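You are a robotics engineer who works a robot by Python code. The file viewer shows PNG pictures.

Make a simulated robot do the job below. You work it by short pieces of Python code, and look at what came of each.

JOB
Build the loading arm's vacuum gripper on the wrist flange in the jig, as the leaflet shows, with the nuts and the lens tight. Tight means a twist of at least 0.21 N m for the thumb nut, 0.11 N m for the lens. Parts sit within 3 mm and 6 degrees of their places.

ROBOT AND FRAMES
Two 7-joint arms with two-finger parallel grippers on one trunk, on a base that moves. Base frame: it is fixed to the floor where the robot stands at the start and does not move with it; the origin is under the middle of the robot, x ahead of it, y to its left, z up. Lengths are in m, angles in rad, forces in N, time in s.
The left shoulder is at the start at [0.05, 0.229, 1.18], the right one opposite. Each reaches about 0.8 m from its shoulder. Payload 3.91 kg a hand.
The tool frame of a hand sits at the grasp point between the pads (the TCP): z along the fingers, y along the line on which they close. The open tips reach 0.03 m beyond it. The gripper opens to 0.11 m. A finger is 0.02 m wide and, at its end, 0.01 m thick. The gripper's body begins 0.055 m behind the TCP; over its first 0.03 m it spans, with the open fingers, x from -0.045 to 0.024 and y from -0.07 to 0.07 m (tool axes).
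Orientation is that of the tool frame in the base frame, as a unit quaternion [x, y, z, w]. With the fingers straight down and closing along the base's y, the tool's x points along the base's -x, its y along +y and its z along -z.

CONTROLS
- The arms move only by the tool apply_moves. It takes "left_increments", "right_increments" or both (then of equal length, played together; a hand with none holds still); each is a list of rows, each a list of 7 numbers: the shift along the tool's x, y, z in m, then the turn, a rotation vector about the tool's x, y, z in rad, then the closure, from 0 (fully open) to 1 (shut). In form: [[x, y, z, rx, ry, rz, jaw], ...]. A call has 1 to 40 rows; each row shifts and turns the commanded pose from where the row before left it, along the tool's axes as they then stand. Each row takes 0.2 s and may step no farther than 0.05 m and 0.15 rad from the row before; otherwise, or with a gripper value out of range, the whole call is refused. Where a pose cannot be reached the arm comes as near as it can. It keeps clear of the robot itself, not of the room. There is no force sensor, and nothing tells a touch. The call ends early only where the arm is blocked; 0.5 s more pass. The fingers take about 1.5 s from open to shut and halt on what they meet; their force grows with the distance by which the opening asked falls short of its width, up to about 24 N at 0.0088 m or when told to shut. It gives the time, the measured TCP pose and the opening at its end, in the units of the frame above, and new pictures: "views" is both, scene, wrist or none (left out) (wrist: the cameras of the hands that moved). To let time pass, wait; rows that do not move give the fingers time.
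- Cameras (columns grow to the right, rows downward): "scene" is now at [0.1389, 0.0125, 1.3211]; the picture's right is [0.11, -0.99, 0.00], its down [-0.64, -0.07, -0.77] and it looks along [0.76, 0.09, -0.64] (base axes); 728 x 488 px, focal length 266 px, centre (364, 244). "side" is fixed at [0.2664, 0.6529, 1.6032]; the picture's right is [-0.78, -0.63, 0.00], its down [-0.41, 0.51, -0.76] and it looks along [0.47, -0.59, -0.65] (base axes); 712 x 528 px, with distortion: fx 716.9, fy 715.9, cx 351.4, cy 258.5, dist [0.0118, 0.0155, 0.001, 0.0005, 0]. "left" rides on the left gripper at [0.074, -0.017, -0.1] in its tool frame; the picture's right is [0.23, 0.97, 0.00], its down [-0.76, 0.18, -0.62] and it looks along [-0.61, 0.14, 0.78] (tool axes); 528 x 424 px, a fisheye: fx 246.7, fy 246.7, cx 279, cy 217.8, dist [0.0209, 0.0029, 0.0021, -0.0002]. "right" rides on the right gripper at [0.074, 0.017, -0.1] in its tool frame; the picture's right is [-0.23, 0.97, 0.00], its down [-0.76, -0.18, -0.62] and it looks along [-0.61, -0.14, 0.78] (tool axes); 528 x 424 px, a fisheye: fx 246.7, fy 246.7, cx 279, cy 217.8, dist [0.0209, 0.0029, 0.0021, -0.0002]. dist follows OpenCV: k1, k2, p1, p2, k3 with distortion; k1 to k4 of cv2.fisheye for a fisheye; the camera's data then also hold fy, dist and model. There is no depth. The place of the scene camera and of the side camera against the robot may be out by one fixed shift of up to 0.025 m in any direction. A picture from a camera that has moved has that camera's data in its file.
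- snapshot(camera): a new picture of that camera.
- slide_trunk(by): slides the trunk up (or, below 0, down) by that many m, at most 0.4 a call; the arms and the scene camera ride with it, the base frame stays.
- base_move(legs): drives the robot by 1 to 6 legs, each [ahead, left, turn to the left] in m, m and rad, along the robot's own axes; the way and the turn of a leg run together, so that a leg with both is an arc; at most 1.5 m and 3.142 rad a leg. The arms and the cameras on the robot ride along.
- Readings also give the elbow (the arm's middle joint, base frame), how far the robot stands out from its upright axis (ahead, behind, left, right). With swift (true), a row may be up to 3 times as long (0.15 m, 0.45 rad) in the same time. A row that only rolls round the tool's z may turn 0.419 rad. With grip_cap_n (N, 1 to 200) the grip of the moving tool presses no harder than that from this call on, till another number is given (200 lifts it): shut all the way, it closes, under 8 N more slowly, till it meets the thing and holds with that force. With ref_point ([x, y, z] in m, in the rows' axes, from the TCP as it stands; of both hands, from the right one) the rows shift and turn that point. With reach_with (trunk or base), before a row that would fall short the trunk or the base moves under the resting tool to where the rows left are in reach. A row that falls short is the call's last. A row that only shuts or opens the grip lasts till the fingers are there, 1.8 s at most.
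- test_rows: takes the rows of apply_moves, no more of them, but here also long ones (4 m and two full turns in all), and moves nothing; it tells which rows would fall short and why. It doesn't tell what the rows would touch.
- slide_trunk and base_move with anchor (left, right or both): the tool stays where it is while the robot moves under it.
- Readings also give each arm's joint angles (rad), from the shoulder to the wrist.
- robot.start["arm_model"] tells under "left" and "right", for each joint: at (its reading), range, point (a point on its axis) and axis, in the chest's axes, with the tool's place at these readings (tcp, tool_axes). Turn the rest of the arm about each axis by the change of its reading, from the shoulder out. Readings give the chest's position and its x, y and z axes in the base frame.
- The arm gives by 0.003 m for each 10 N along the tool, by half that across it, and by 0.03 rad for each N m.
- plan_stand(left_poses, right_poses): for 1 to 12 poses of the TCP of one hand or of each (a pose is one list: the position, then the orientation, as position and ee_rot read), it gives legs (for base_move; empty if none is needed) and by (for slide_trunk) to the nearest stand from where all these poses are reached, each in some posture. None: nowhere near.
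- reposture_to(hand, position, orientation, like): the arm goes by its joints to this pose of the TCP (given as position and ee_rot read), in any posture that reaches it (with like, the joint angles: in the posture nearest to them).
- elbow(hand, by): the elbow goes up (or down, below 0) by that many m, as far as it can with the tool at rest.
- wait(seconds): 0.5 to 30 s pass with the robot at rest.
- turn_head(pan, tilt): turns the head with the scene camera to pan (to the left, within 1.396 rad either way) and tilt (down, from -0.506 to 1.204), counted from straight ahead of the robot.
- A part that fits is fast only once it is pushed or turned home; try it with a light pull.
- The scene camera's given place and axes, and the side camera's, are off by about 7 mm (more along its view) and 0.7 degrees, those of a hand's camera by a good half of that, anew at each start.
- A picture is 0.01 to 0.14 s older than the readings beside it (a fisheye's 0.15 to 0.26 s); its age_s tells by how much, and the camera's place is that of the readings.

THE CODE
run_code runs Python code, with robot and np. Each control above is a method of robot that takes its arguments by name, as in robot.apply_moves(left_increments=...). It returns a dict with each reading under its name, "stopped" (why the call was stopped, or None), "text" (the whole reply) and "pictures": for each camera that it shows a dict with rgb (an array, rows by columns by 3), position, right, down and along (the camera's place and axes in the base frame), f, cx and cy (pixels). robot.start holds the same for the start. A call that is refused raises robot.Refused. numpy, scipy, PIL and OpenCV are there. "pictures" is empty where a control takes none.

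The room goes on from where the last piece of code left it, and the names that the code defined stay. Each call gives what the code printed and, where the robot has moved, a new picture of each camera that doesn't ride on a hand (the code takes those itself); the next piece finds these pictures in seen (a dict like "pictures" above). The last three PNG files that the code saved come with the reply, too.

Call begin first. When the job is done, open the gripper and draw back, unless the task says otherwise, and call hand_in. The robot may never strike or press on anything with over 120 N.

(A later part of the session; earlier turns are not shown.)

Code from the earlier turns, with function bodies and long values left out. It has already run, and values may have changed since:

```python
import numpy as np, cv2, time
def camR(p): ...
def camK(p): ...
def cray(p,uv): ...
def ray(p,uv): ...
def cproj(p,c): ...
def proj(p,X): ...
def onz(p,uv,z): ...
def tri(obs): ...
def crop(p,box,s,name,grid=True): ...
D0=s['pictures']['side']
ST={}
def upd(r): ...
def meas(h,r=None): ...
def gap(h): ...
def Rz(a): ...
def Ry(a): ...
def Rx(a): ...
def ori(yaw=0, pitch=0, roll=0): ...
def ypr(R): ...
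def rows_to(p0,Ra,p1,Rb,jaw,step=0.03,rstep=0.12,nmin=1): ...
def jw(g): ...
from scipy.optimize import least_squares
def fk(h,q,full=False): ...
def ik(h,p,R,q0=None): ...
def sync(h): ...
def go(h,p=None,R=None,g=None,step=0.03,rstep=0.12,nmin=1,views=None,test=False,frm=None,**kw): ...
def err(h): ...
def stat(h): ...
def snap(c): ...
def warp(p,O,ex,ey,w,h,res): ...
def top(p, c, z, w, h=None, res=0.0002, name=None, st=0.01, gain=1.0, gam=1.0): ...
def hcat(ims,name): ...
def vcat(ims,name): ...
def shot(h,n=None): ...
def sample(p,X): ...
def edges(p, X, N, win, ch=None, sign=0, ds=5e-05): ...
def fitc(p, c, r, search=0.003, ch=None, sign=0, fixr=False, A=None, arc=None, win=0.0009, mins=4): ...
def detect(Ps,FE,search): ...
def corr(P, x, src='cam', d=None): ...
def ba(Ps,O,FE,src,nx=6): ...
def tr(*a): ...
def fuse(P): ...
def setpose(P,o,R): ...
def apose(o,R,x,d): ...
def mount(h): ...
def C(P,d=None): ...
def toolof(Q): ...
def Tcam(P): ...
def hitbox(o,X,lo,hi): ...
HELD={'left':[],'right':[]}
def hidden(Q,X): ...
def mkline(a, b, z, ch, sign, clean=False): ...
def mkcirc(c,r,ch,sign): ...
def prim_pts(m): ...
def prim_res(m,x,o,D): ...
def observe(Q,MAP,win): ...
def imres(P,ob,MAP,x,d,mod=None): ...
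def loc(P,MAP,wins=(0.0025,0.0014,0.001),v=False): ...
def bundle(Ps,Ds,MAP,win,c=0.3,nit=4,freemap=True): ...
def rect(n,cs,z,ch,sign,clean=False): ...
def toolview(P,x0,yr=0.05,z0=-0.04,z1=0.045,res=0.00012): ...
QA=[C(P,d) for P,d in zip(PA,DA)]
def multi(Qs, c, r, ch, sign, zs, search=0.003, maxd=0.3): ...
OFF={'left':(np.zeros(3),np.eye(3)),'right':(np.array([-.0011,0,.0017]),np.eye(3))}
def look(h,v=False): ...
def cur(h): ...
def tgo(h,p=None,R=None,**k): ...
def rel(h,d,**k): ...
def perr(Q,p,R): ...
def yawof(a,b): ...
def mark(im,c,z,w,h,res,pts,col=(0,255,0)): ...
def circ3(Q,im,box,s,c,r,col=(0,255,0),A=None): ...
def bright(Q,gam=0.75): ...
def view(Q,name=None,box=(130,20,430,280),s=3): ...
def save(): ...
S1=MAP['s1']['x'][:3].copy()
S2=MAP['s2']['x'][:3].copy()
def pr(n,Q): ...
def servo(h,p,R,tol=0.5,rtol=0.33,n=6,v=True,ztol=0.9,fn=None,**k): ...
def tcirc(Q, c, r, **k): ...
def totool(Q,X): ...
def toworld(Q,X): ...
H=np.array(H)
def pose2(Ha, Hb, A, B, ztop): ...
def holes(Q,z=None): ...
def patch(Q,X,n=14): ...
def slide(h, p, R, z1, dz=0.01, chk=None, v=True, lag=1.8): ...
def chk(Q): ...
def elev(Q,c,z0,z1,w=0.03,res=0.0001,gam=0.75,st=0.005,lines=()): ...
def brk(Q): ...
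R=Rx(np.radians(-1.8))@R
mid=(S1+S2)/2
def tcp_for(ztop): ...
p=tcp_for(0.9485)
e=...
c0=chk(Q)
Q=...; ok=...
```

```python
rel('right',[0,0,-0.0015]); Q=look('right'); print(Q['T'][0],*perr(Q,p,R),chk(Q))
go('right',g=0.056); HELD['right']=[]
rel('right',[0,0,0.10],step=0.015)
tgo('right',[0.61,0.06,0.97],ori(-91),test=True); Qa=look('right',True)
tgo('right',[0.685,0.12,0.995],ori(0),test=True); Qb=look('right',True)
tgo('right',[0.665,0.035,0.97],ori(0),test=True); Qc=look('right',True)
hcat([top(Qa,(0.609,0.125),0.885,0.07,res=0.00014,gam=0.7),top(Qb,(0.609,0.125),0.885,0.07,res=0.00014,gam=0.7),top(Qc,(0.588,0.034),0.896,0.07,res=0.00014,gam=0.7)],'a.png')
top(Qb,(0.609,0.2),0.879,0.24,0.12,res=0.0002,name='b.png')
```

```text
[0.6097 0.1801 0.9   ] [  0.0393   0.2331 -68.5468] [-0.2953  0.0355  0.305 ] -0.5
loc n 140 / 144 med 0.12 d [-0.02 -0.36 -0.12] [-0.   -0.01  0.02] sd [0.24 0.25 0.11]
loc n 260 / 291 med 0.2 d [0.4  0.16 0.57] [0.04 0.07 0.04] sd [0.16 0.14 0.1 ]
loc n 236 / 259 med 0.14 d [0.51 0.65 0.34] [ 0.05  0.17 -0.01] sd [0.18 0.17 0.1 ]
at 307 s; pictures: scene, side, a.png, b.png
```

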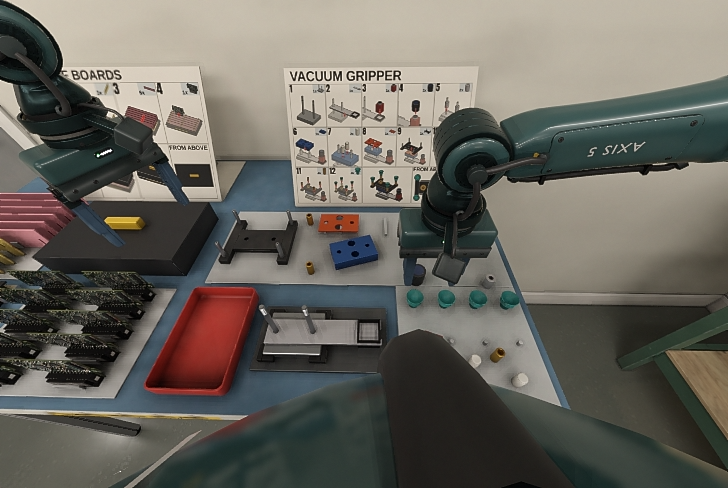

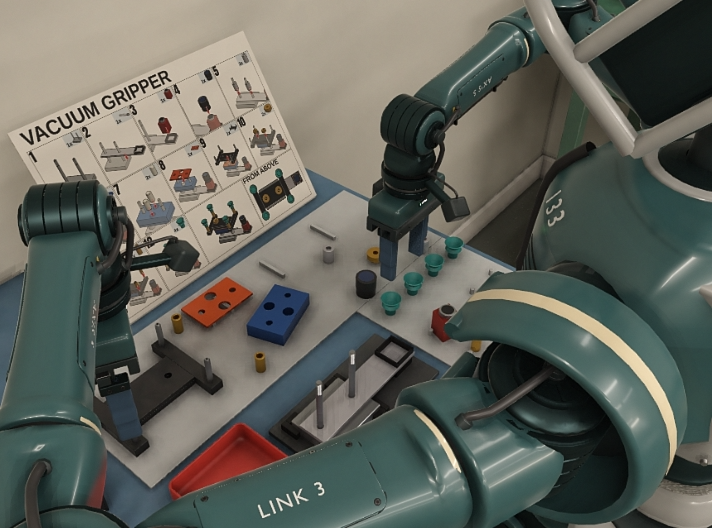

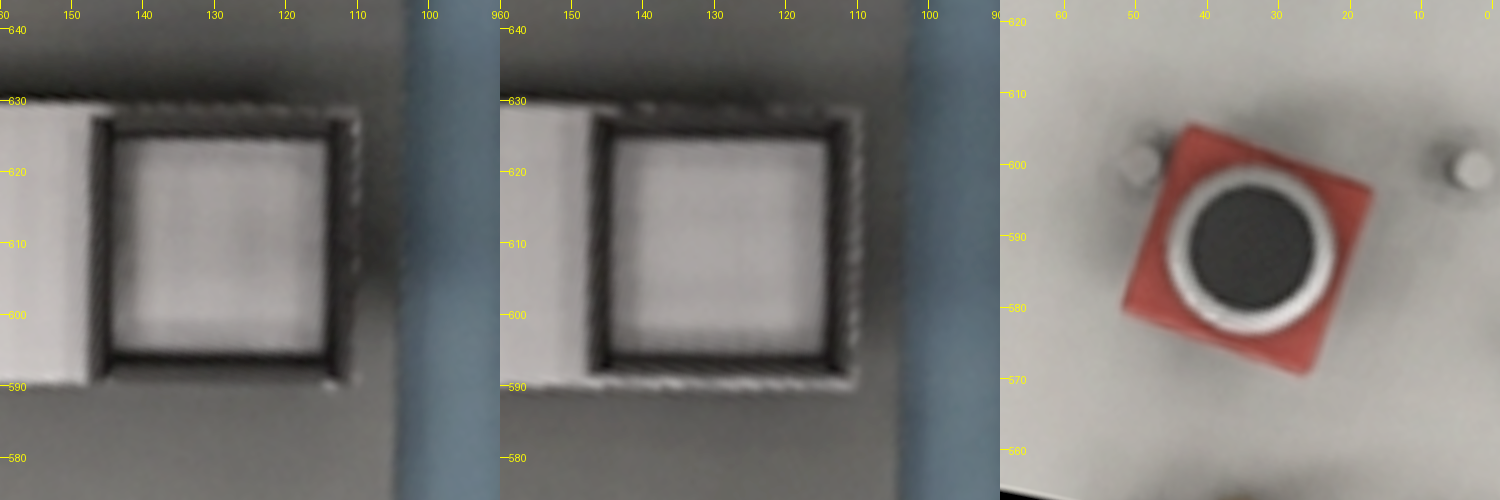

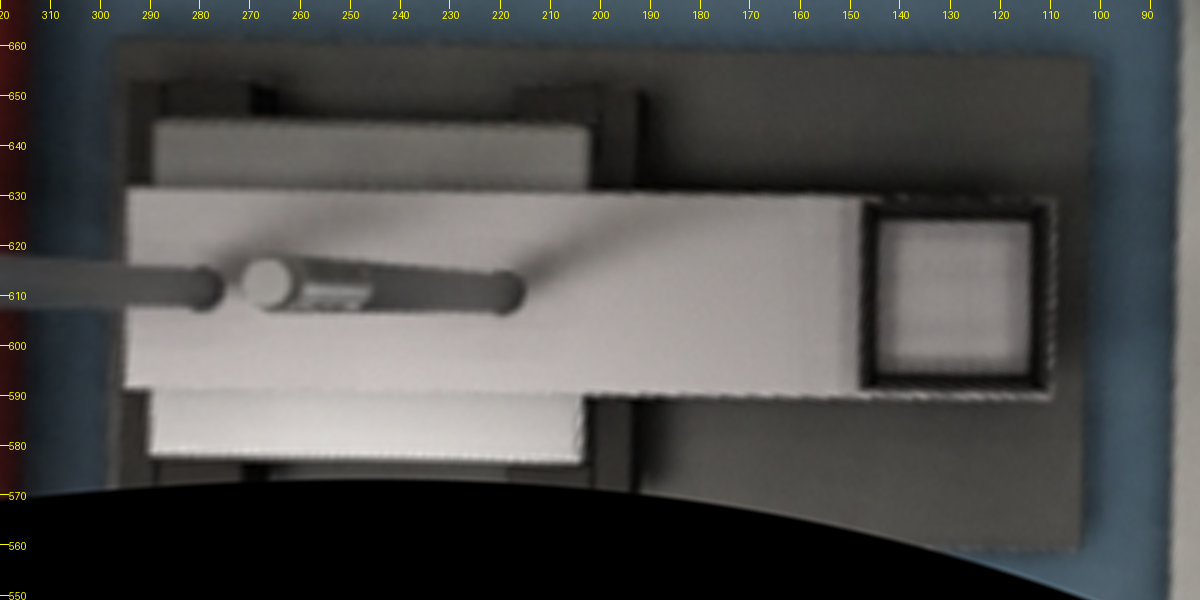

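```python
lib12 = r'''
def rect_pts(x,n=7,frac=0.8,sides=range(4)):
    cx,cy,z,a,la,lb=x; U=np.array([np.cos(a),np.sin(a),0]);V=np.array([-np.sin(a),np.cos(a),0]); X=[];N=[]
    for i,(nn,tt,d,L) in enumerate([(U,V,la,lb),(V,U,lb,la),(-U,V,la,lb),(-V,U,lb,la)]):
        if i not in sides: continue
        for s in np.linspace(-frac,frac,n): X.append(np.array([cx,cy,z])+nn*d/2+tt*s*L/2); N.append(nn)
    return np.array(X),np.array(N)
def fitrect(Qs,x,ch,sign,wins=(0.002,0.0012,0.0008),free=(0,1,2,3,4,5),vis=None,n=9,mins=4,sides=range(4),frac=0.8):
    x=np.array(x,float); free=list(free)
    for w in wins:
        ob=[]
        for Q in Qs:
            X,N=rect_pts(x,n,frac,sides); ok=~hidden(Q,X) if not Q.get('toolframe') else np.ones(len(X),bool)
            dd=((X-Q['position'])*N).sum(1)
            if vis=='far': ok&=dd>0
            if vis=='near': ok&=dd<0
            off,s=edges(Q,X,N,w,ch,sign); ok&=s>mins; ob.append((Q,ok,ray(Q,proj(Q,X+off[:,None]*N))))
        def f(v):
            y=x.copy(); y[free]=v; X,N=rect_pts(y,n,frac,sides); r=[]
            for Q,ok,D in ob:
                o=Q['position']; Y=o+D*((y[2]-o[2])/D[:,2])[:,None]; r.append((((Y-X)*N).sum(1)*1000)[ok])
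            return np.concatenate(r)
        s=least_squares(f,x[free],loss='cauchy',f_scale=0.2,x_scale=0.001); x[free]=s.x
    print('rect',np.round(x[:3]*1000,2),'ang',round(np.degrees(x[3]),2),'size',np.round(x[4:]*1000,2),'n',len(s.fun),'med',round(np.median(np.abs(s.fun)),2))
    return x
'''
open('lib12.py','w').write(lib12); exec(lib12)
near=[q for q in QA if np.linalg.norm(q['position']-[0.588,0.034,0.9])<0.25]+[Qa,Qb,Qc]
cam=fitrect(near,[0.588,0.0342,0.896,np.radians(-19.3),0.028,0.028],[1,-.5,-.5],-1,vis='far')
seat=fitrect([Qa,Qb],[0.6094,0.1288,0.879,np.radians(-1),0.031,0.031],None,-1,free=(0,1,3,4,5))
for q in (Qa,Qb): fitrect([q],seat,None,-1,free=(0,1,3,4,5)); print(q['position'])
pl=fitrect([Qa,Qb],[0.6104,0.17,0.879,np.radians(-1),0.04,0.045],None,-1,free=(0,2,3,4),sides=(0,2))
c2=sorted([(np.degrees(np.arctan2(np.linalg.norm(q['position'][:2]-cam[:2]),q['position'][2]-0.88)),i) for i,q in enumerate(QA) if np.linalg.norm(q['position']-cam[:3])<0.3 and not hidden(q,np.array([cam[:3],cam[:3]-[0,0,.04]])).any() and 10<proj(q,cam[:3])[0,1]<270 and 10<proj(q,cam[:3]-[0,0,0.04])[0,1]<270])[::-1]; print(c2)
hcat([elev(QA[i],cam[:3],0.83,0.92,0.06,res=0.0002) for a,i in c2[:5]],'a.png')
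```

```text
rect [587.92  34.   894.15] ang -19.49 size [28.51 28.29] n 206 med 0.17
rect [609.26 129.16 879.  ] ang -0.79 size [30.29 30.33] n 72 med 0.13
rect [609.08 129.12 879.  ] ang -0.79 size [30.31 30.3 ] n 36 med 0.05
[0.6257 0.1362 1.0763]
rect [609.53 129.22 879.  ] ang -0.57 size [30.35 30.4 ] n 36 med 0.03
[0.6072 0.1357 1.1023]
rect [609.86 170.   881.87] ang -0.68 size [39.8 45. ] n 33 med 0.05
[(np.float64(48.758386686481046), 13), (np.float64(43.97943852088129), 14), (np.float64(38.575842575817106), 50), (np.float64(38.217306138341584), 43), (np.float64(36.449503761239), 32), (np.float64(33.7672733159735), 44), (np.float64(31.49005892849786), 54), (np.float64(31.321081488454656), 4), (np.float64(29.184932708224267), 37), (np.float64(23.086195876767775), 38), (np.float64(19.21502864523132), 41), (np.float64(17.222117263719166), 3), (np.float64(16.657379465437877), 42), (np.float64(15.17833498973073), 39), (np.float64(12.05880993917465), 40)]
at 307 s; pictures: a.png
```

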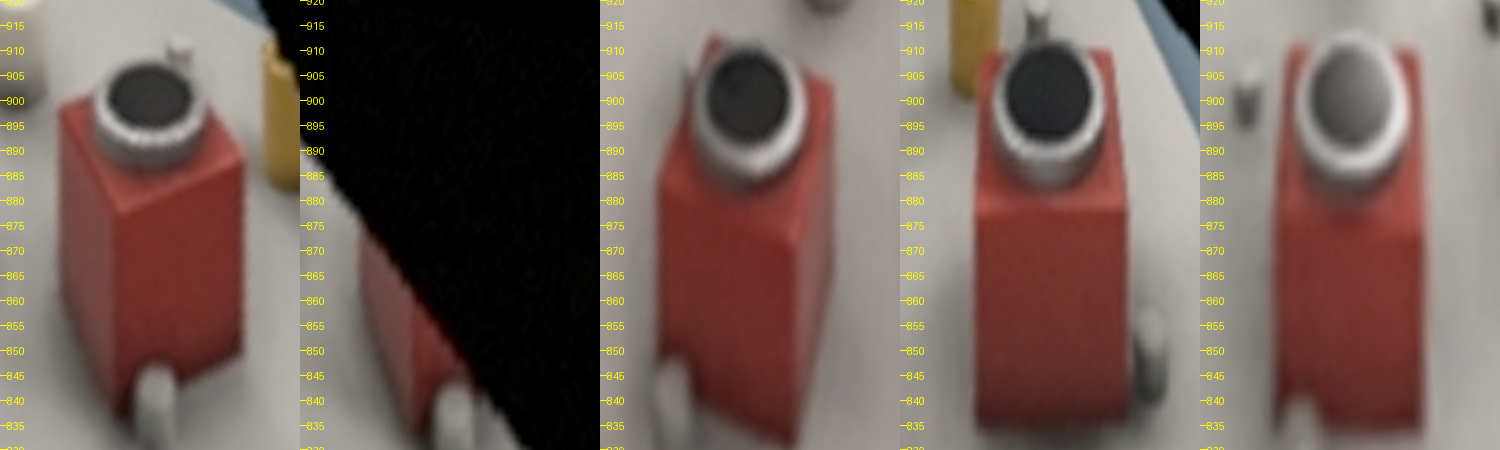

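```python
lib13 = r'''
def travel(h,p,R,zs=1.03,g=None):
    c,Rc=cur(h); p=np.array(p,float); z=max(zs,p[2])
    if c[2]<z-0.002: tgo(h,np.r_[c[:2],z],step=0.02,test=True)
    tgo(h,np.r_[p[:2],z],R,g=g,test=True,rstep=0.14)
    if p[2]<z-0.001: tgo(h,p,step=0.02,test=True)
def approach(h,c,z,yaw,g,zs=1.0,up=0.03,tol=0.7):
    R=ori(yaw); p=np.r_[c[:2],z]
    travel(h,p+[0,0,up],R,zs,g); Q=servo(h,p+[0,0,up],R,tol=1.0,ztol=2,v=False)
    return Q
def descend(h,c,z,yaw,tol=0.7,n=6):
    R=ori(yaw); p=np.r_[c[:2],z]
    Q=servo(h,p,R,tol=tol,step=0.008,v=False,n=n); print('at grasp',*[np.round(a,2) for a in perr(Q,p,R)]); return Q
def close(h,cap=200):
    go(h,g=0.0,grip_cap_n=cap); Q=look(h); print('gap',gap(h),'T',Q['T'][0],np.round(ypr(Q['T'][1]),2)); return Q
def zoom(Q,X,r=60,s=5,tool=True,gam=0.7):
    u=np.round(proj(Tcam(Q) if tool else Q,X)[0]).astype(int); return crop(bright(Q,gam),(u[0]-r,u[1]-r,u[0]+r,u[1]+r),s,None,False)
'''
open('lib13.py','w').write(lib13); exec(lib13)
yc=np.degrees(cam[3])-90
Q=approach('right',cam,0.902,yc,0.043,zs=0.97,up=0.04)
f=fitc(Q,[0.588,0.0342,0.901],0.0087,sign=1); print(f)
Q=descend('right',cam,0.902,yc); i1=zoom(Q,[0,0,0.01],70,4)
Q=close('right'); i2=zoom(Q,[0,0,0.01],70,4)
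f=fitc(Q,[0.588,0.0342,0.901],0.0087,sign=1); hc=totool(Q,f['c']); print(f,hc)
zb=totool(Q,np.r_[cam[:2],0.854])[2]
rel('right',[0,0,0.015],step=0.005); rel('right',[0,0,0.04],step=0.015)
Q=look('right'); print(tcirc(Q,hc,0.0087,sign=1)); i3=zoom(Q,[0,0,0.01],70,4)
hcat([i1,i2,i3],'a.png')
```

```text
{'c': array([0.5894, 0.0337, 0.901 ]), 'r': np.float64(0.008831689689577765), 'inl': np.float64(0.19), 'rms': 0.131, 's': 1.2, 'uv': array([285.3811, 175.8578])}
at grasp [ 0.43  0.05 -0.13] [-0.29 -0.11  0.05]
gap 0.0001 T [0.5884 0.034  0.9018] [-109.43    0.23    0.21]
{'c': array([0.5979, 0.0295, 0.901 ]), 'r': np.float64(0.017359686024954486), 'inl': np.float64(0.21), 'rms': 0.108, 's': 1.7, 'uv': array([303.7655, 208.9961])} [-0.0011  0.0104  0.0009]
{'c': array([0.0009, 0.0111, 0.0009]), 'r': np.float64(0.0085115173892469), 'inl': np.float64(0.23), 'rms': 0.147, 's': 1.8, 'uv': array([304.3127, 205.8994])}
at 322 s; pictures: scene, side, a.png
```

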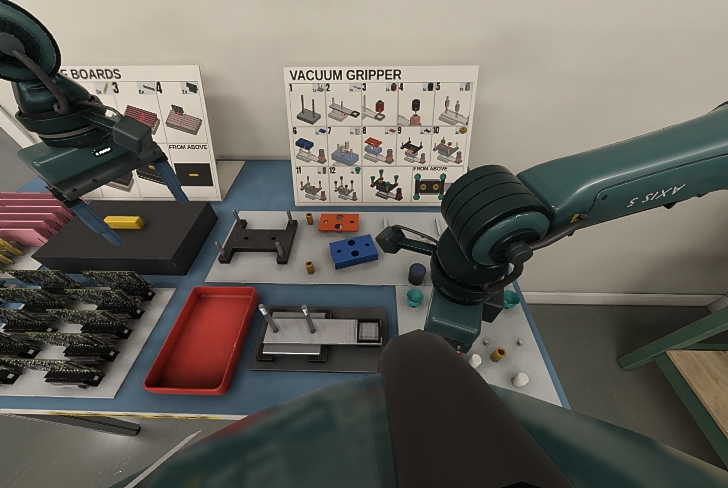

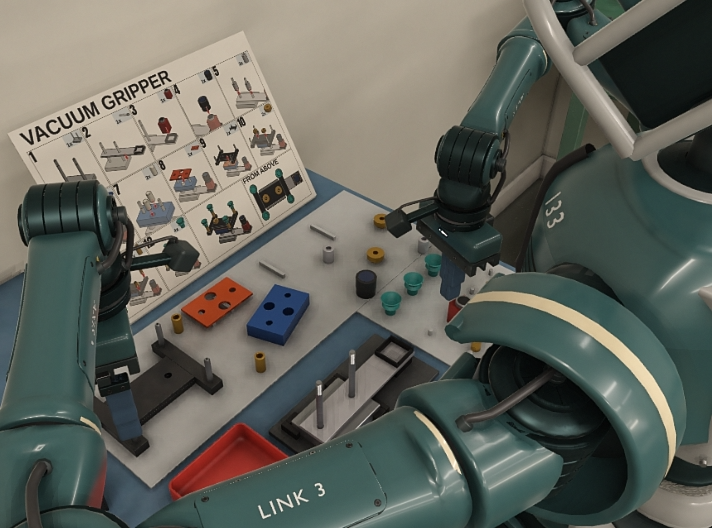

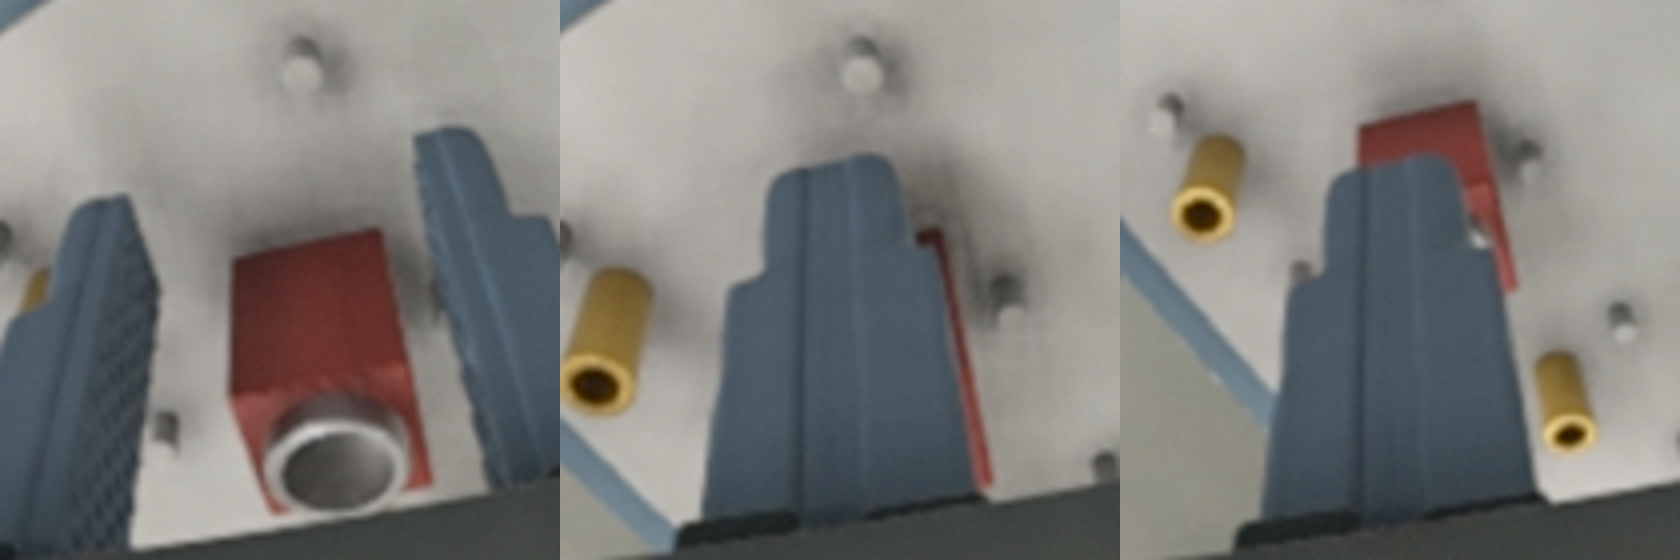

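```python
print(ST['r']['text'])
rel('right',[0,0,0.02],g=0.07)
Q=look('right',True); print(Q['T'][0])
hcat([top(Q,(0.58,0.0),0.894,0.16,res=0.00025),top(Qc,(0.58,0.0),0.894,0.16,res=0.00025)],'a.png')
sd=snap('side')
hcat([crop(D0,(400,260,530,380),5,None),crop(sd,(400,260,530,380),5,None)],'b.png')
```

```text
time_s: 321.8
left_position: [0.7193, 0.451, 1.0497]
left_ee_rot: [-0.501, 0.866, 0.002, 0.002]
left_finger_gap: 0.0902
left_joint angles: [1.724, 1.196, -1.573, 1.913, -1.475, 1.688, -1.379]
left_elbow: [0.4783, 0.6286, 1.2032]
right_position: [0.5879, 0.0336, 0.9572]
right_ee_rot: [0.816, 0.578, -0.001, 0.002]
right_finger_gap: 0.0001
right_joint angles: [1.667, 0.565, -1.805, 2.337, -1.641, 1.388, 0.541]
right_elbow: [0.6272, -0.2598, 1.2029]
trunk travel left (down, up): [-0.405, 0.098]
robot x, y, heading: [0.3011, 0.1219, 0.005]
stands out: [0.478, 0.295, 0.573, 0.442]
chest position: [0.3043, 0.1214, 1.1837]
chest axes: [[1.0, 0.0049, 0.0], [-0.0049, 1.0, 0.0], [0.0, 0.0, 1.0]]
head pan, tilt: [0.0, 0.852]
loc n 163 / 164 med 0.12 d [-0.33 -0.01 -0.59] [ 0.04 -0.06  0.07] sd [0.21 0.2  0.16]
[0.5889 0.0335 0.9787]
at 323 s; pictures: scene, side, a.png, b.png
```

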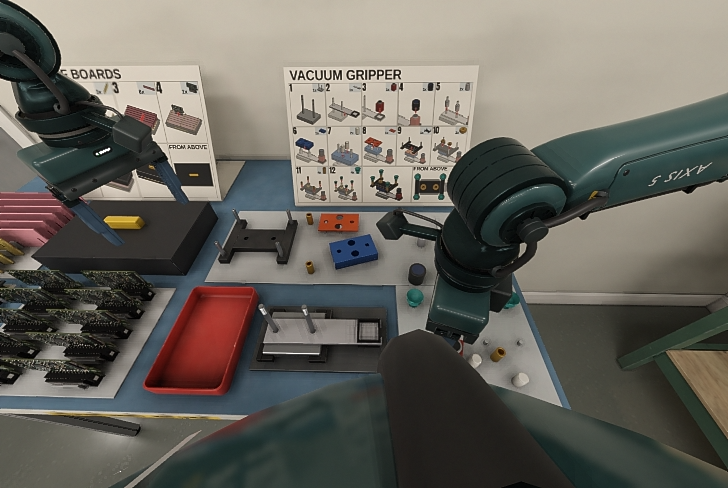

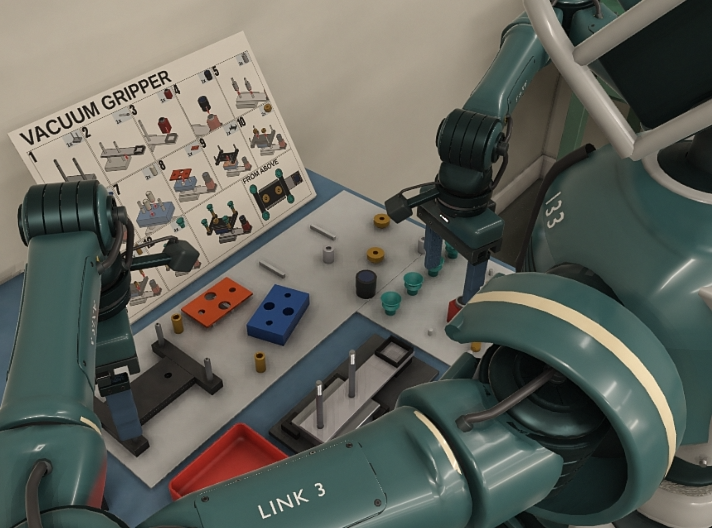

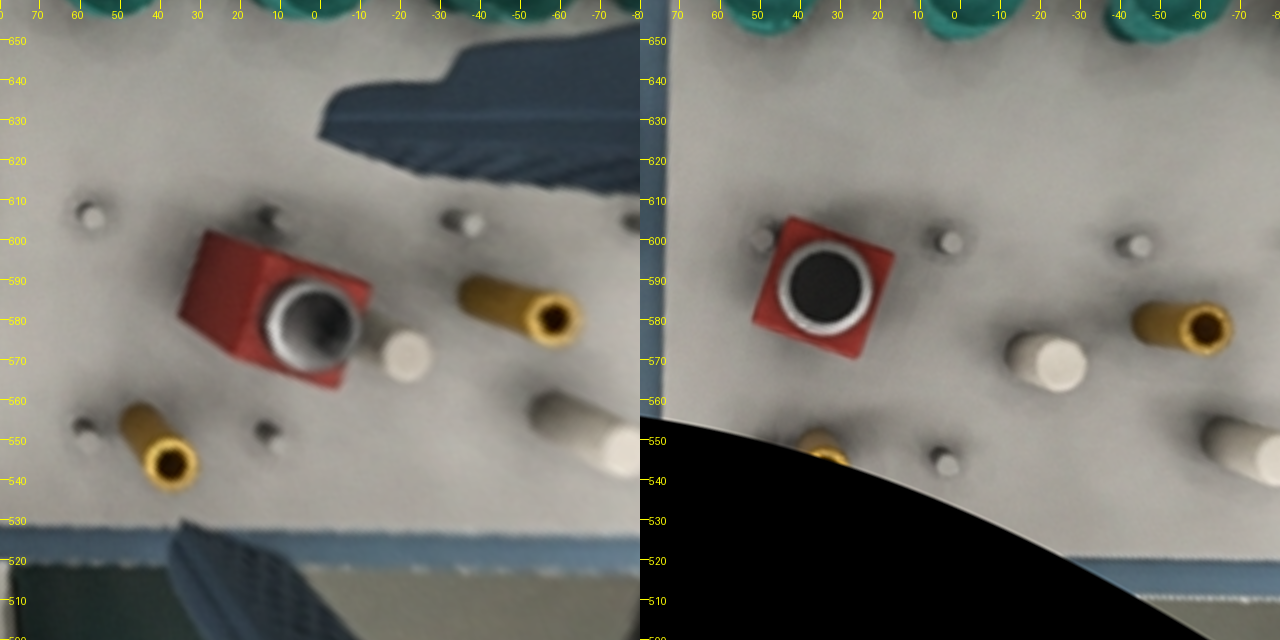

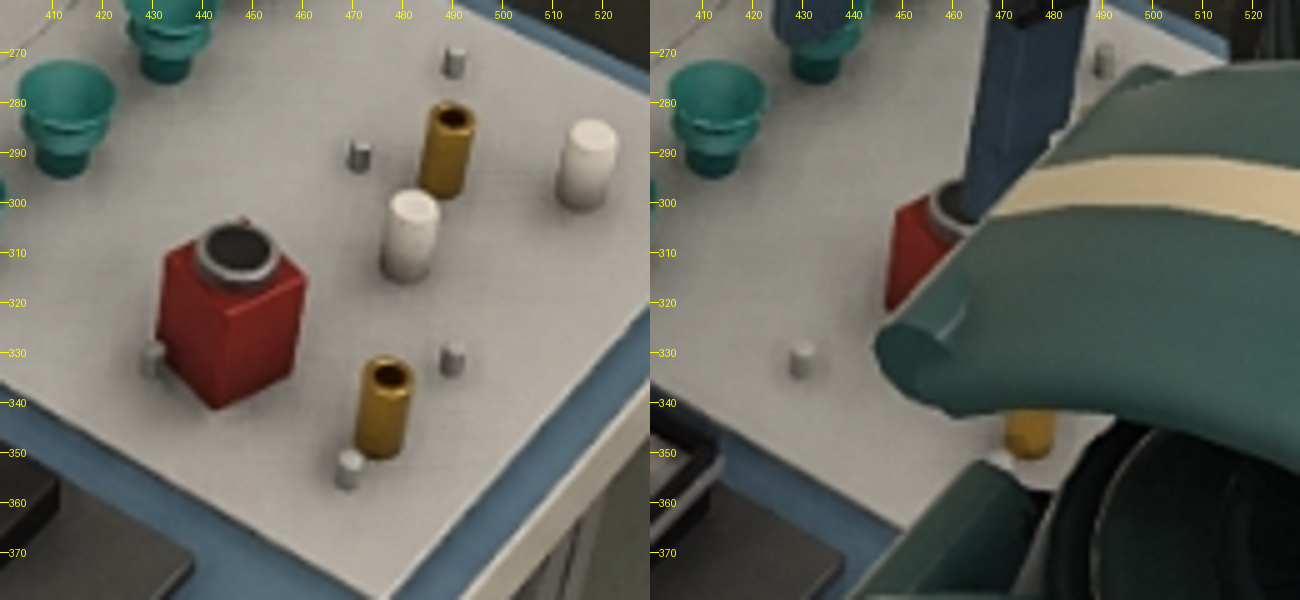

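```python
def findcam(Qs,c0):
    f=fitc(Qs[-1],np.r_[c0[:2],0.901],0.0112,search=0.006,ch=[-.3,.7,.6],sign=-1); print('ring',f)
    return fitrect(Qs,np.r_[f['c'][:2],cam[2:]],[1,-.5,-.5],-1,vis='far',free=(0,1,3))
c1=findcam([Q],[0.579,0.002])
tgo('right',[0.565,-0.045,0.97],ori(-109.5),test=True); Q2=look('right',True)
c2=findcam([Q2],c1)
c3=findcam([Q,Q2],c1)
top(Q2,(0.58,0.0),0.894,0.1,res=0.00017,name='a.png')
```

```text
ring {'c': array([0.5801, 0.005 , 0.901 ]), 'r': np.float64(0.010998884719761069), 'inl': np.float64(0.79), 'rms': 0.136, 's': 33.7, 'uv': array([290.7118, 184.73  ])}
rect [579.82   4.44 894.15] ang -19.03 size [28.51 28.29] n 23 med 0.08
Traceback (most recent call last):
  File "code39", line 6, in <module>
    tgo('right',[0.565,-0.045,0.97],ori(-109.5),test=True); Q2=look('right',True)
    ~~~^^^^^^^^^^^^^^^^^^^^^^^^^^^^^^^^^^^^^^^^^^^^^^^^^^^
Exception: right hand would fall short: row 3 (row 3: joint 4 at its end (1 is at the shoulder); short by 0.008 m and 0.0 rad; the last pose is in reach with the trunk moved by 0.05 m; with reach_with the robot looks for a place from which the rows are in reach)
at 323 s; pictures: scene, side
```

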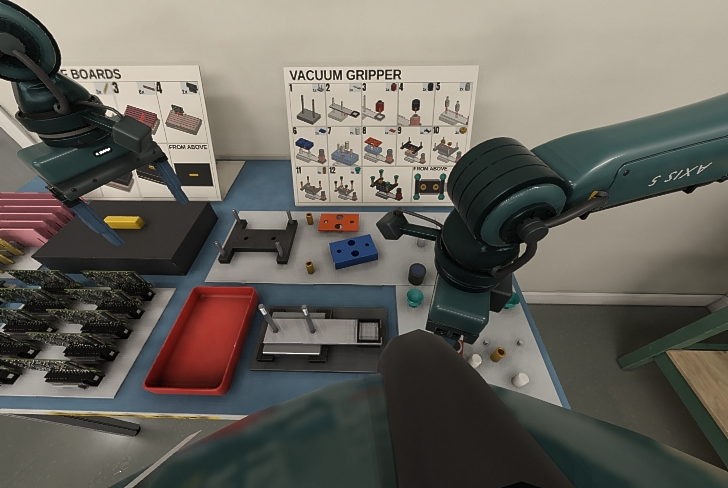

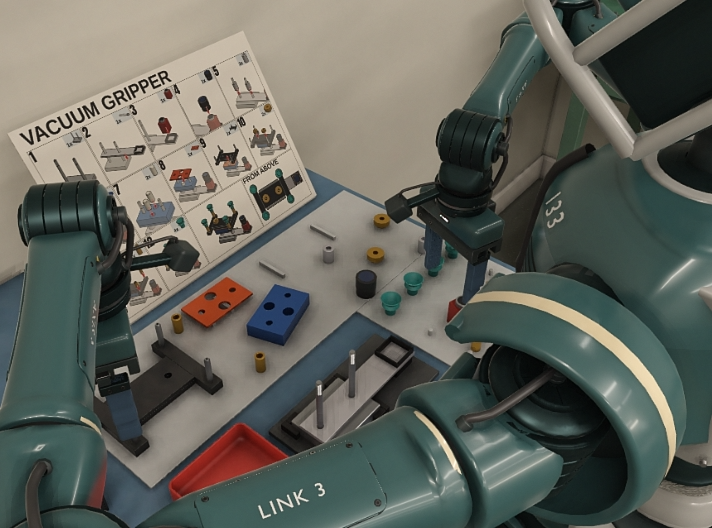

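```python
yc=np.degrees(c1[3])-90
Q=approach('right',c1,0.902,yc,0.043,zs=0.97,up=0.04)
c2=findcam([Q],c1); assert np.linalg.norm(c2[:2]-c1[:2])<0.002
Q=descend('right',(c1+c2)/2,0.902,yc); i1=zoom(Q,[0,0,0.01],70,4)
c3=findcam([Q],c1); assert np.linalg.norm(c3[:2]-c1[:2])<0.002
Q=close('right'); i2=zoom(Q,[0,0,0.01],70,4)
f=fitc(Q,np.r_[c1[:2],0.901],0.011,ch=[-.3,.7,.6],sign=-1); hc=totool(Q,f['c']); print(f,hc)
zb=totool(Q,np.r_[c1[:2],0.854])[2]
assert gap('right')>0.025
rel('right',[0,0,0.015],step=0.005); rel('right',[0,0,0.04],step=0.015)
Q=look('right'); print(tcirc(Q,hc,0.011,ch=[-.3,.7,.6],sign=-1)); i3=zoom(Q,[0,0,0.01],70,4)
hcat([i1,i2,i3],'a.png')
```

```text
ring {'c': array([0.5799, 0.005 , 0.901 ]), 'r': np.float64(0.01090540606566539), 'inl': np.float64(0.92), 'rms': 0.15, 's': 89.0, 'uv': array([283.7004, 175.2677])}
rect [580.03   4.87 894.15] ang -18.85 size [28.51 28.29] n 13 med 0.09
at grasp [-0.59  0.29  0.16] [-0.12 -0.26  0.17]
ring {'c': array([0.5802, 0.0049, 0.901 ]), 'r': np.float64(0.011220781425533479), 'inl': np.float64(0.46), 'rms': 0.12, 's': 26.7, 'uv': array([285.8731, 210.0564])}
rect [579.92   4.44 894.15] ang -18.98 size [28.51 28.29] n 22 med 0.2
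gap 0.0283 T [0.5793 0.0049 0.9022] [-108.85    0.01    0.29]
{'c': array([0.5793, 0.0047, 0.901 ]), 'r': np.float64(0.011101043532871783), 'inl': np.float64(0.38), 'rms': 0.148, 's': 31.7, 'uv': array([284.7395, 210.9348])} [-0.0003  0.0001  0.0012]
{'c': array([0.0004, 0.0001, 0.0012]), 'r': np.float64(0.010870228459812123), 'inl': np.float64(0.62), 'rms': 0.135, 's': 55.4, 'uv': array([284.4881, 209.9897])}
at 333 s; pictures: scene, side, a.png
```

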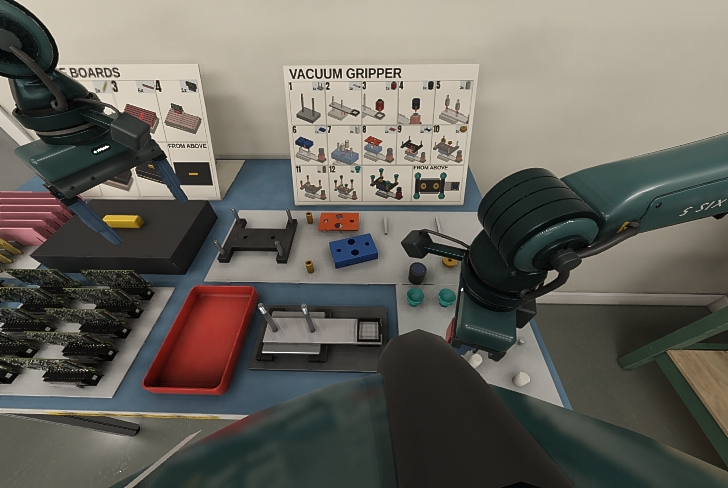

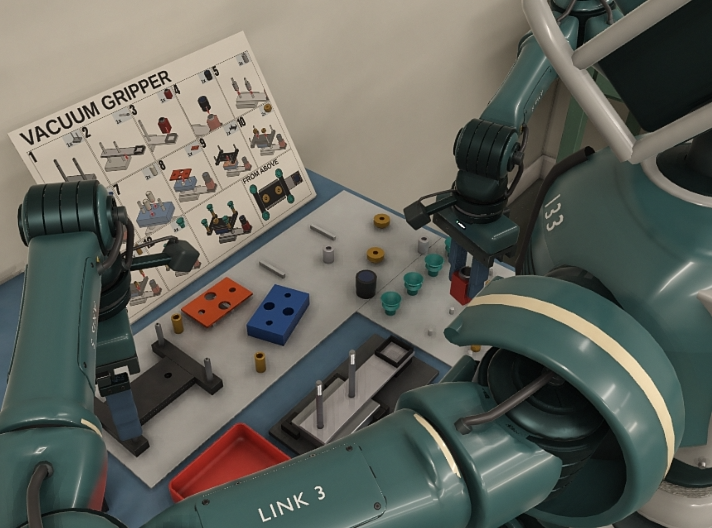

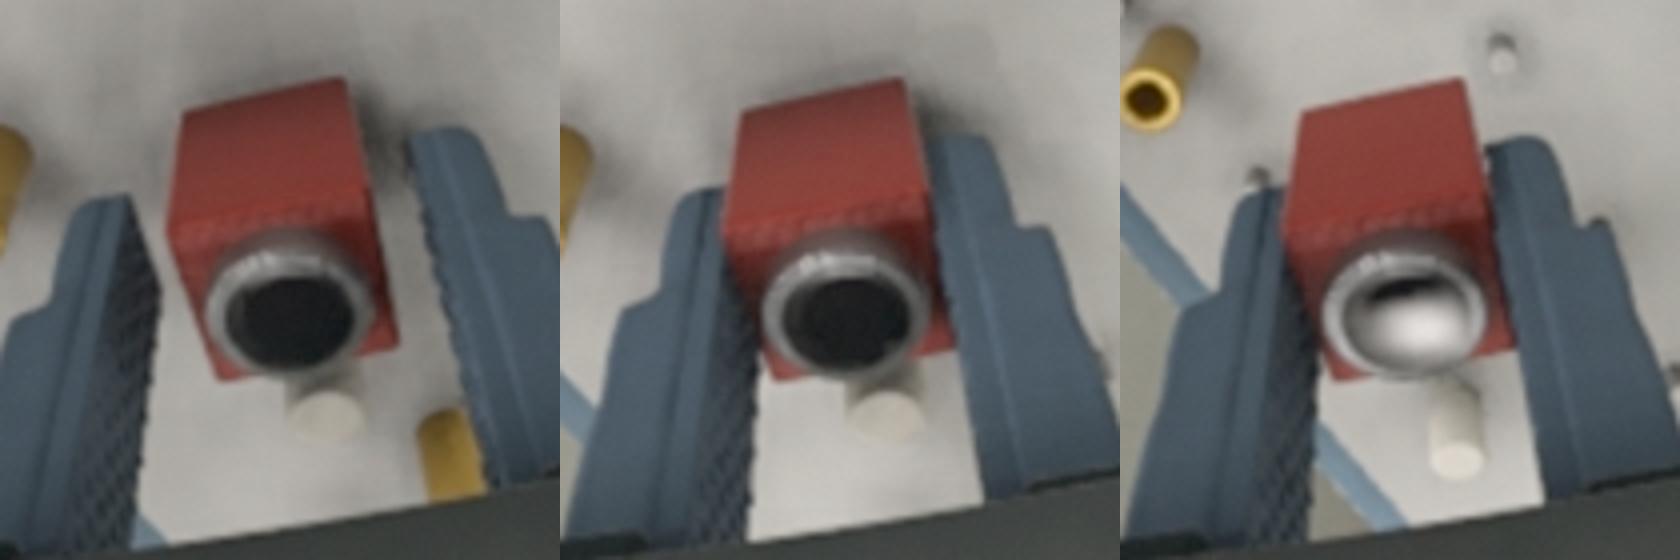

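```python
def botedge(Q,zb):
    T=Tcam(Q); X=np.array([[0.0145,y,zb] for y in np.linspace(-.011,.011,9)]); off,s_=edges(T,X,np.tile([1.,0,0],(9,1)),0.004,[1,-.5,-.5],-1); return round(float(np.median(off))*1000,2)
print(zb,botedge(Q,zb))
HELD['right']=[([-0.017,-0.017,0],[0.017,0.017,0.05])]
R=ori(-90.75); hb=np.array([0.0,0.0002,zb])
def tcp_for(z): return np.r_[seat[:2],z]-R@hb
travel('right',tcp_for(0.91),R,0.965)
Q=servo('right',tcp_for(0.91),R,tol=1.0); 
s2=fitrect([Q],seat,None,-1,free=(1,),sides=(1,)); i1=zoom(Q,[0,0,0.04],70,4)
Q=servo('right',tcp_for(0.891),R,tol=0.45,n=10); i2=zoom(Q,[0,0,0.04],70,4)
hcat([i1,i2],'a.png')
```

```text
0.04816413716630158 -1.34
  servo 0 [ 0.84  0.18 -0.34] [ 0.05  0.13 -0.31]
rect [609.26 127.67 879.  ] ang -0.79 size [30.29 30.33] n 9 med 0.2
  servo 0 [ 0.12 -0.01 -0.68] [0.09 0.15 0.19]
at 337 s; pictures: scene, side, a.png
```

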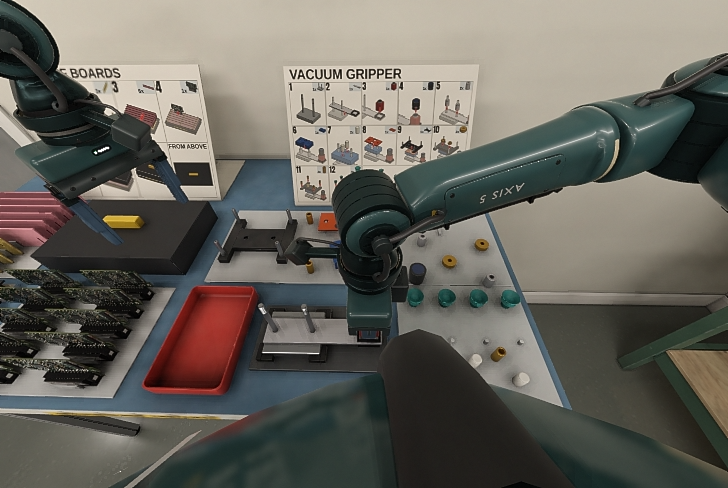

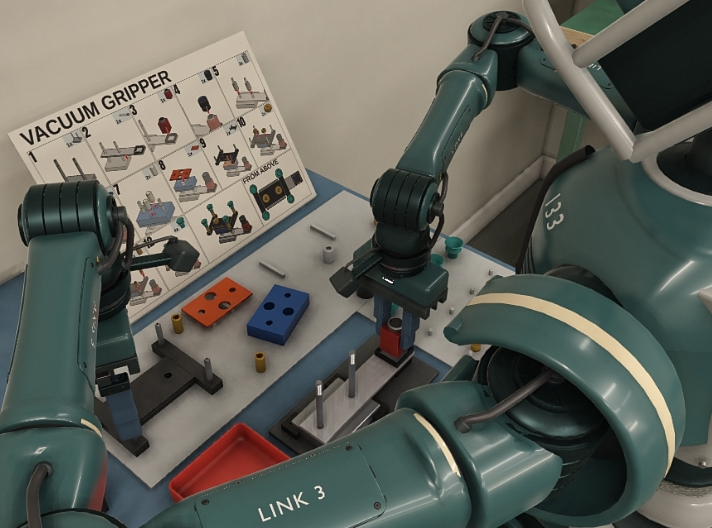

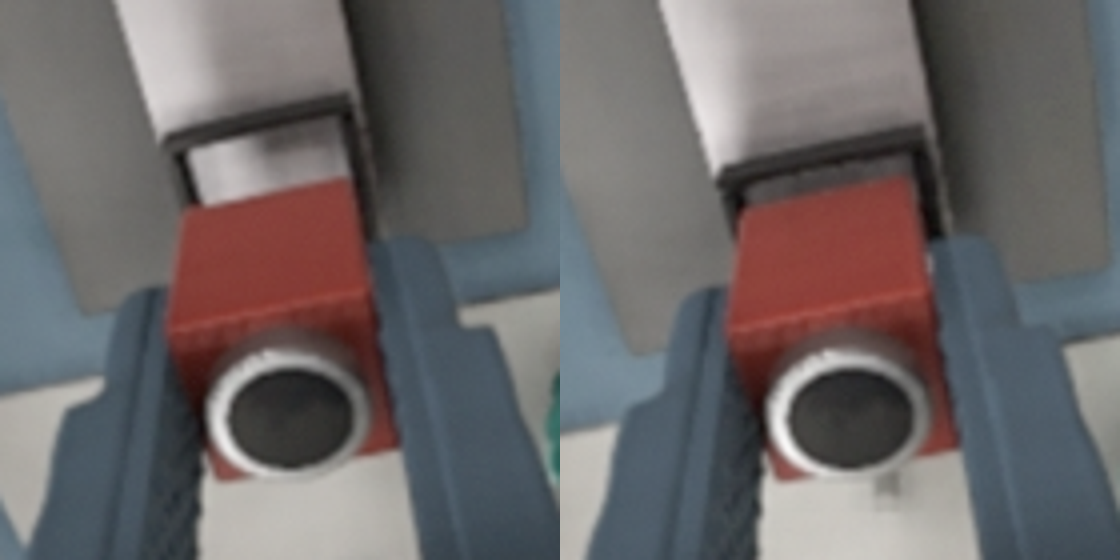

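```python
p=tcp_for(0.891); b0=botedge(Q,zb)
def chk(Q):
    T=Tcam(Q); X=np.array([[-0.0145,y,0.008] for y in (-.013,-.012,.012,.013)]); off,s_=edges(T,X,np.tile([-1.,0,0],(4,1)),0.003,[1,-.5,-.5],-1); return round(float(np.median(off))*1000-c0,2)
c0=0;c0=chk(Q); print(c0)
Q,ok=slide('right',p,R,tcp_for(0.877)[2],dz=0.002,chk=chk,lag=1.8)
print('bottom z',Q['T'][0][2]-zb)
zoom(Q,[0,0,0.04],70,4).save('a.png')
```

```text
-0.6
  z 937.4 [ 0.13 -0.07  0.89] [0.09 0.16 0.18] 0.07
  z 936.1 [-0.94 -1.07  1.63] [0.1  0.18 0.18] 0.08
  z 933.9 [ 0.11 -1.09  1.45] [0.12 0.17 0.17] 0.11
  z 931.7 [-0.86  0.    1.27] [0.07 0.13 0.19] 0.18
  z 929.3 [-0.8   0.07  0.82] [0.08 0.16 0.19] 0.08
  z 927.2 [0.18 0.88 0.71] [0.02 0.16 0.16] 0.08
  z 927.0 [0.7  0.38 1.89] [0.03 0.09 0.22] 0.07
JAM?
bottom z 0.8788852669677631
at 344 s; pictures: scene, side, a.png
```

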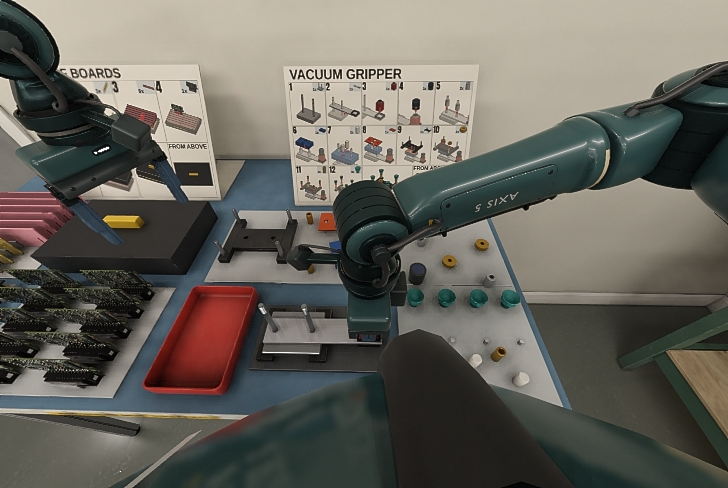

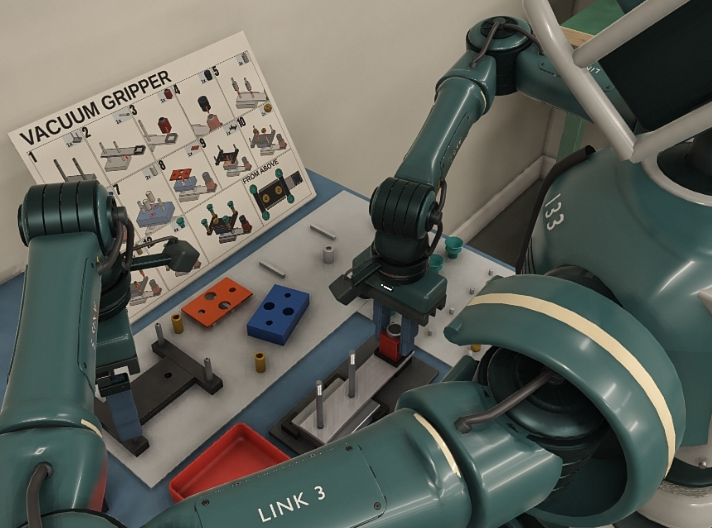

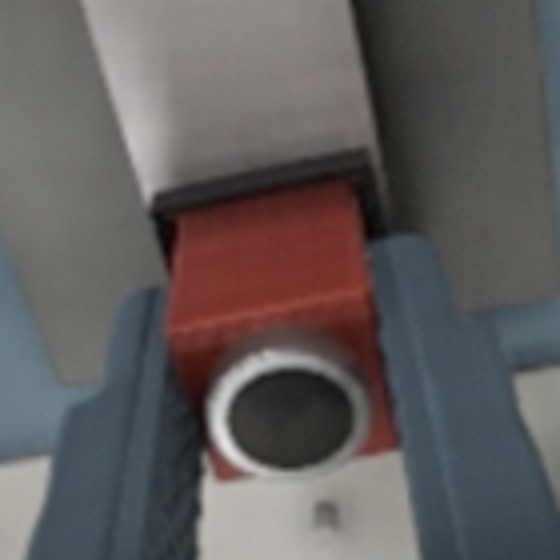

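```python
for d in (-0.002,-0.002,0.004,0.002,0.002):
    rel('right',[0,0,d]); Q=look('right'); print(d,'bottom',round((Q['T'][0][2]-zb)*1000,2),'offz',round(OFF['right'][0][2]*1000,2),chk(Q))
    if d==0.004: i1=zoom(Q,[0,0,0.04],50,6)
i2=zoom(Q,[0,0,0.04],50,6)
for d in (-0.003,-0.003,-0.002,0.0035):
    rel('right',[0,0,d]); Q=look('right'); print(d,'bottom',round((Q['T'][0][2]-zb)*1000,2),'offz',round(OFF['right'][0][2]*1000,2),chk(Q))
go('right',g=0.045); HELD['right']=[]; Q=look('right'); i3=zoom(Q,[0,0,0.04],50,6)
hcat([i1,i2,i3],None).resize((1500,500)).save('a.png')
rel('right',[0,0,0.06],step=0.015)
```

```text
-0.002 bottom 878.89 offz 3.5 0.1
-0.002 bottom 878.83 offz 5.44 0.07
0.004 bottom 878.88 offz 1.5 0.1
0.002 bottom 879.71 offz 0.33 0.1
0.002 bottom 882.13 offz 0.75 0.12
-0.003 bottom 879.14 offz 0.75 0.03
-0.003 bottom 878.91 offz 3.52 0.03
-0.002 bottom 878.9 offz 5.51 0.24
0.0035 bottom 878.91 offz 2.02 0.09
at 356 s; pictures: scene, side, a.png
```

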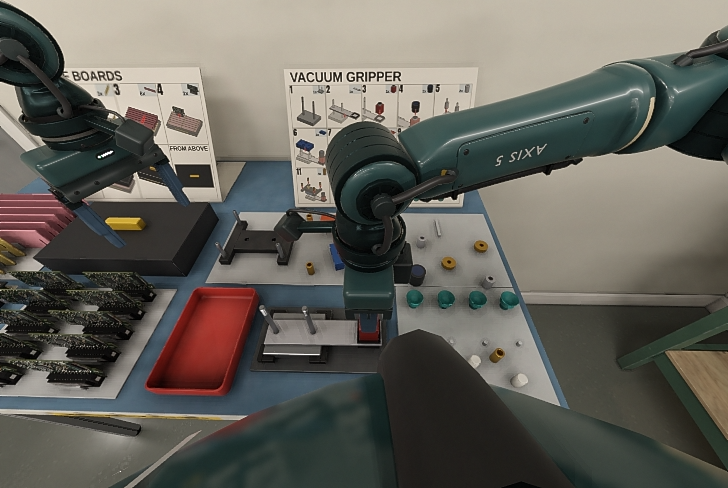

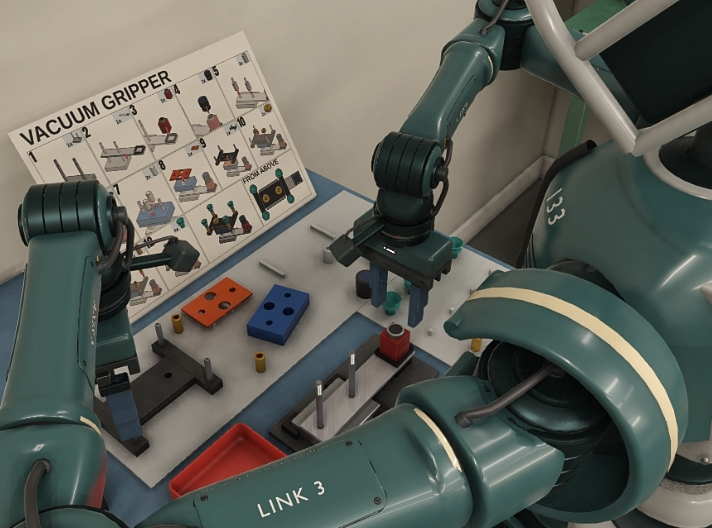

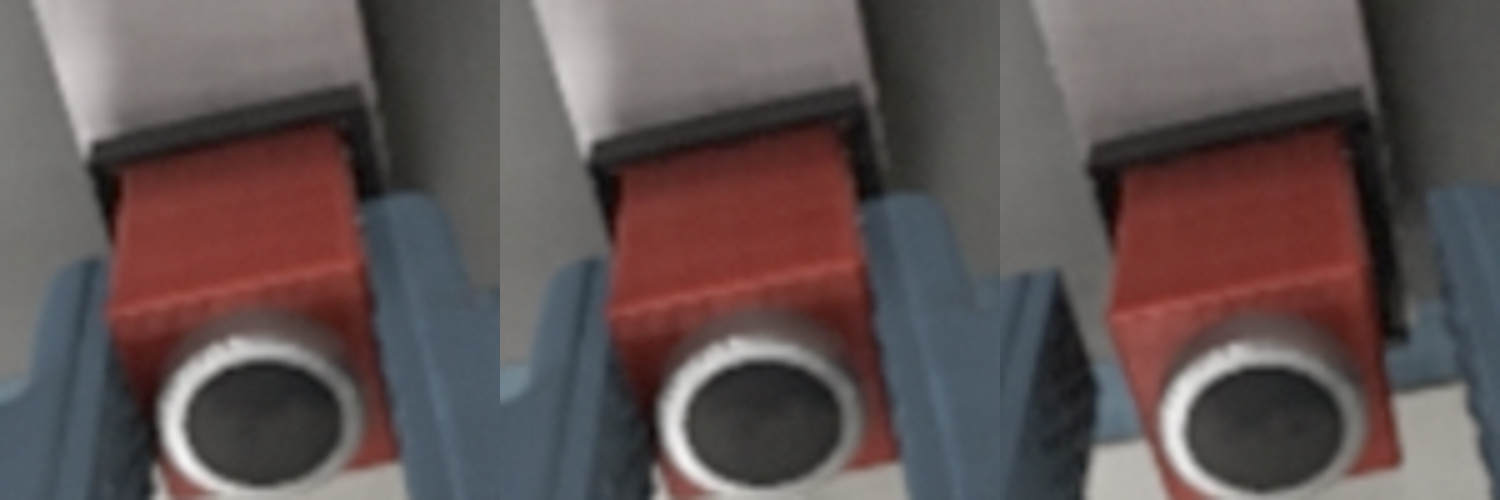

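```python
RV=[]
for p_,y in [([0.61,0.06,1.0],-91),([0.68,0.12,1.0],0),([0.66,0.09,1.0],-45),([0.72,0.0,0.97],-91)]:
    tgo('right',p_,ori(y),test=True); RV.append(look('right'))
print(multi(RV,np.r_[seat[:2]],0.0087,None,1,[0.926]))
print(multi(RV,np.r_[seat[:2]],0.0112,[-.3,.7,.6],-1,[0.926]))
camS=fitrect(RV,np.r_[seat[:2],0.919,seat[3],cam[4:]],[1,-.5,-.5],-1,vis='far',free=(0,1,2,3))
print(multi(RV,np.array([.7257,.0369]),0.0114,[-1,0,1],-1,[0.887]))
ims=[top(RV[0],seat,0.926,0.05,res=0.000125),top(RV[1],seat,0.926,0.05,res=0.000125),top(RV[3],(.7257,.0369),0.887,0.05,res=0.000125)]
hcat(ims,'a.png')
Lc=np.array([.7257,.0369,0.87])
c2=sorted([(np.degrees(np.arctan2(np.linalg.norm(q['position'][:2]-Lc[:2]),q['position'][2]-0.87)),i) for i,q in enumerate(QA) if np.linalg.norm(q['position']-Lc)<0.27 and not hidden(q,np.array([Lc+[0,0,.02],Lc-[0,0,.02]])).any() and 15<proj(q,Lc)[0,1]<260 and abs(proj(q,Lc)[0,0]-279)<190])[::-1]
hcat([elev(QA[i],Lc,0.83,0.91,0.05,res=0.00017,lines=(-.015,.015),gam=0.55) for a,i in c2[:4]],'b.png')
```

```text
(3, array([609.51, 129.22, 927.91]), np.float64(8.66), np.float64(0.14))
(3, array([609.4 , 129.17, 925.62]), np.float64(11.28), np.float64(0.2))
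rect [609.45 129.35 921.83] ang -0.43 size [28.51 28.29] n 98 med 0.14
None
at 366 s; pictures: scene, side, a.png, b.png
```

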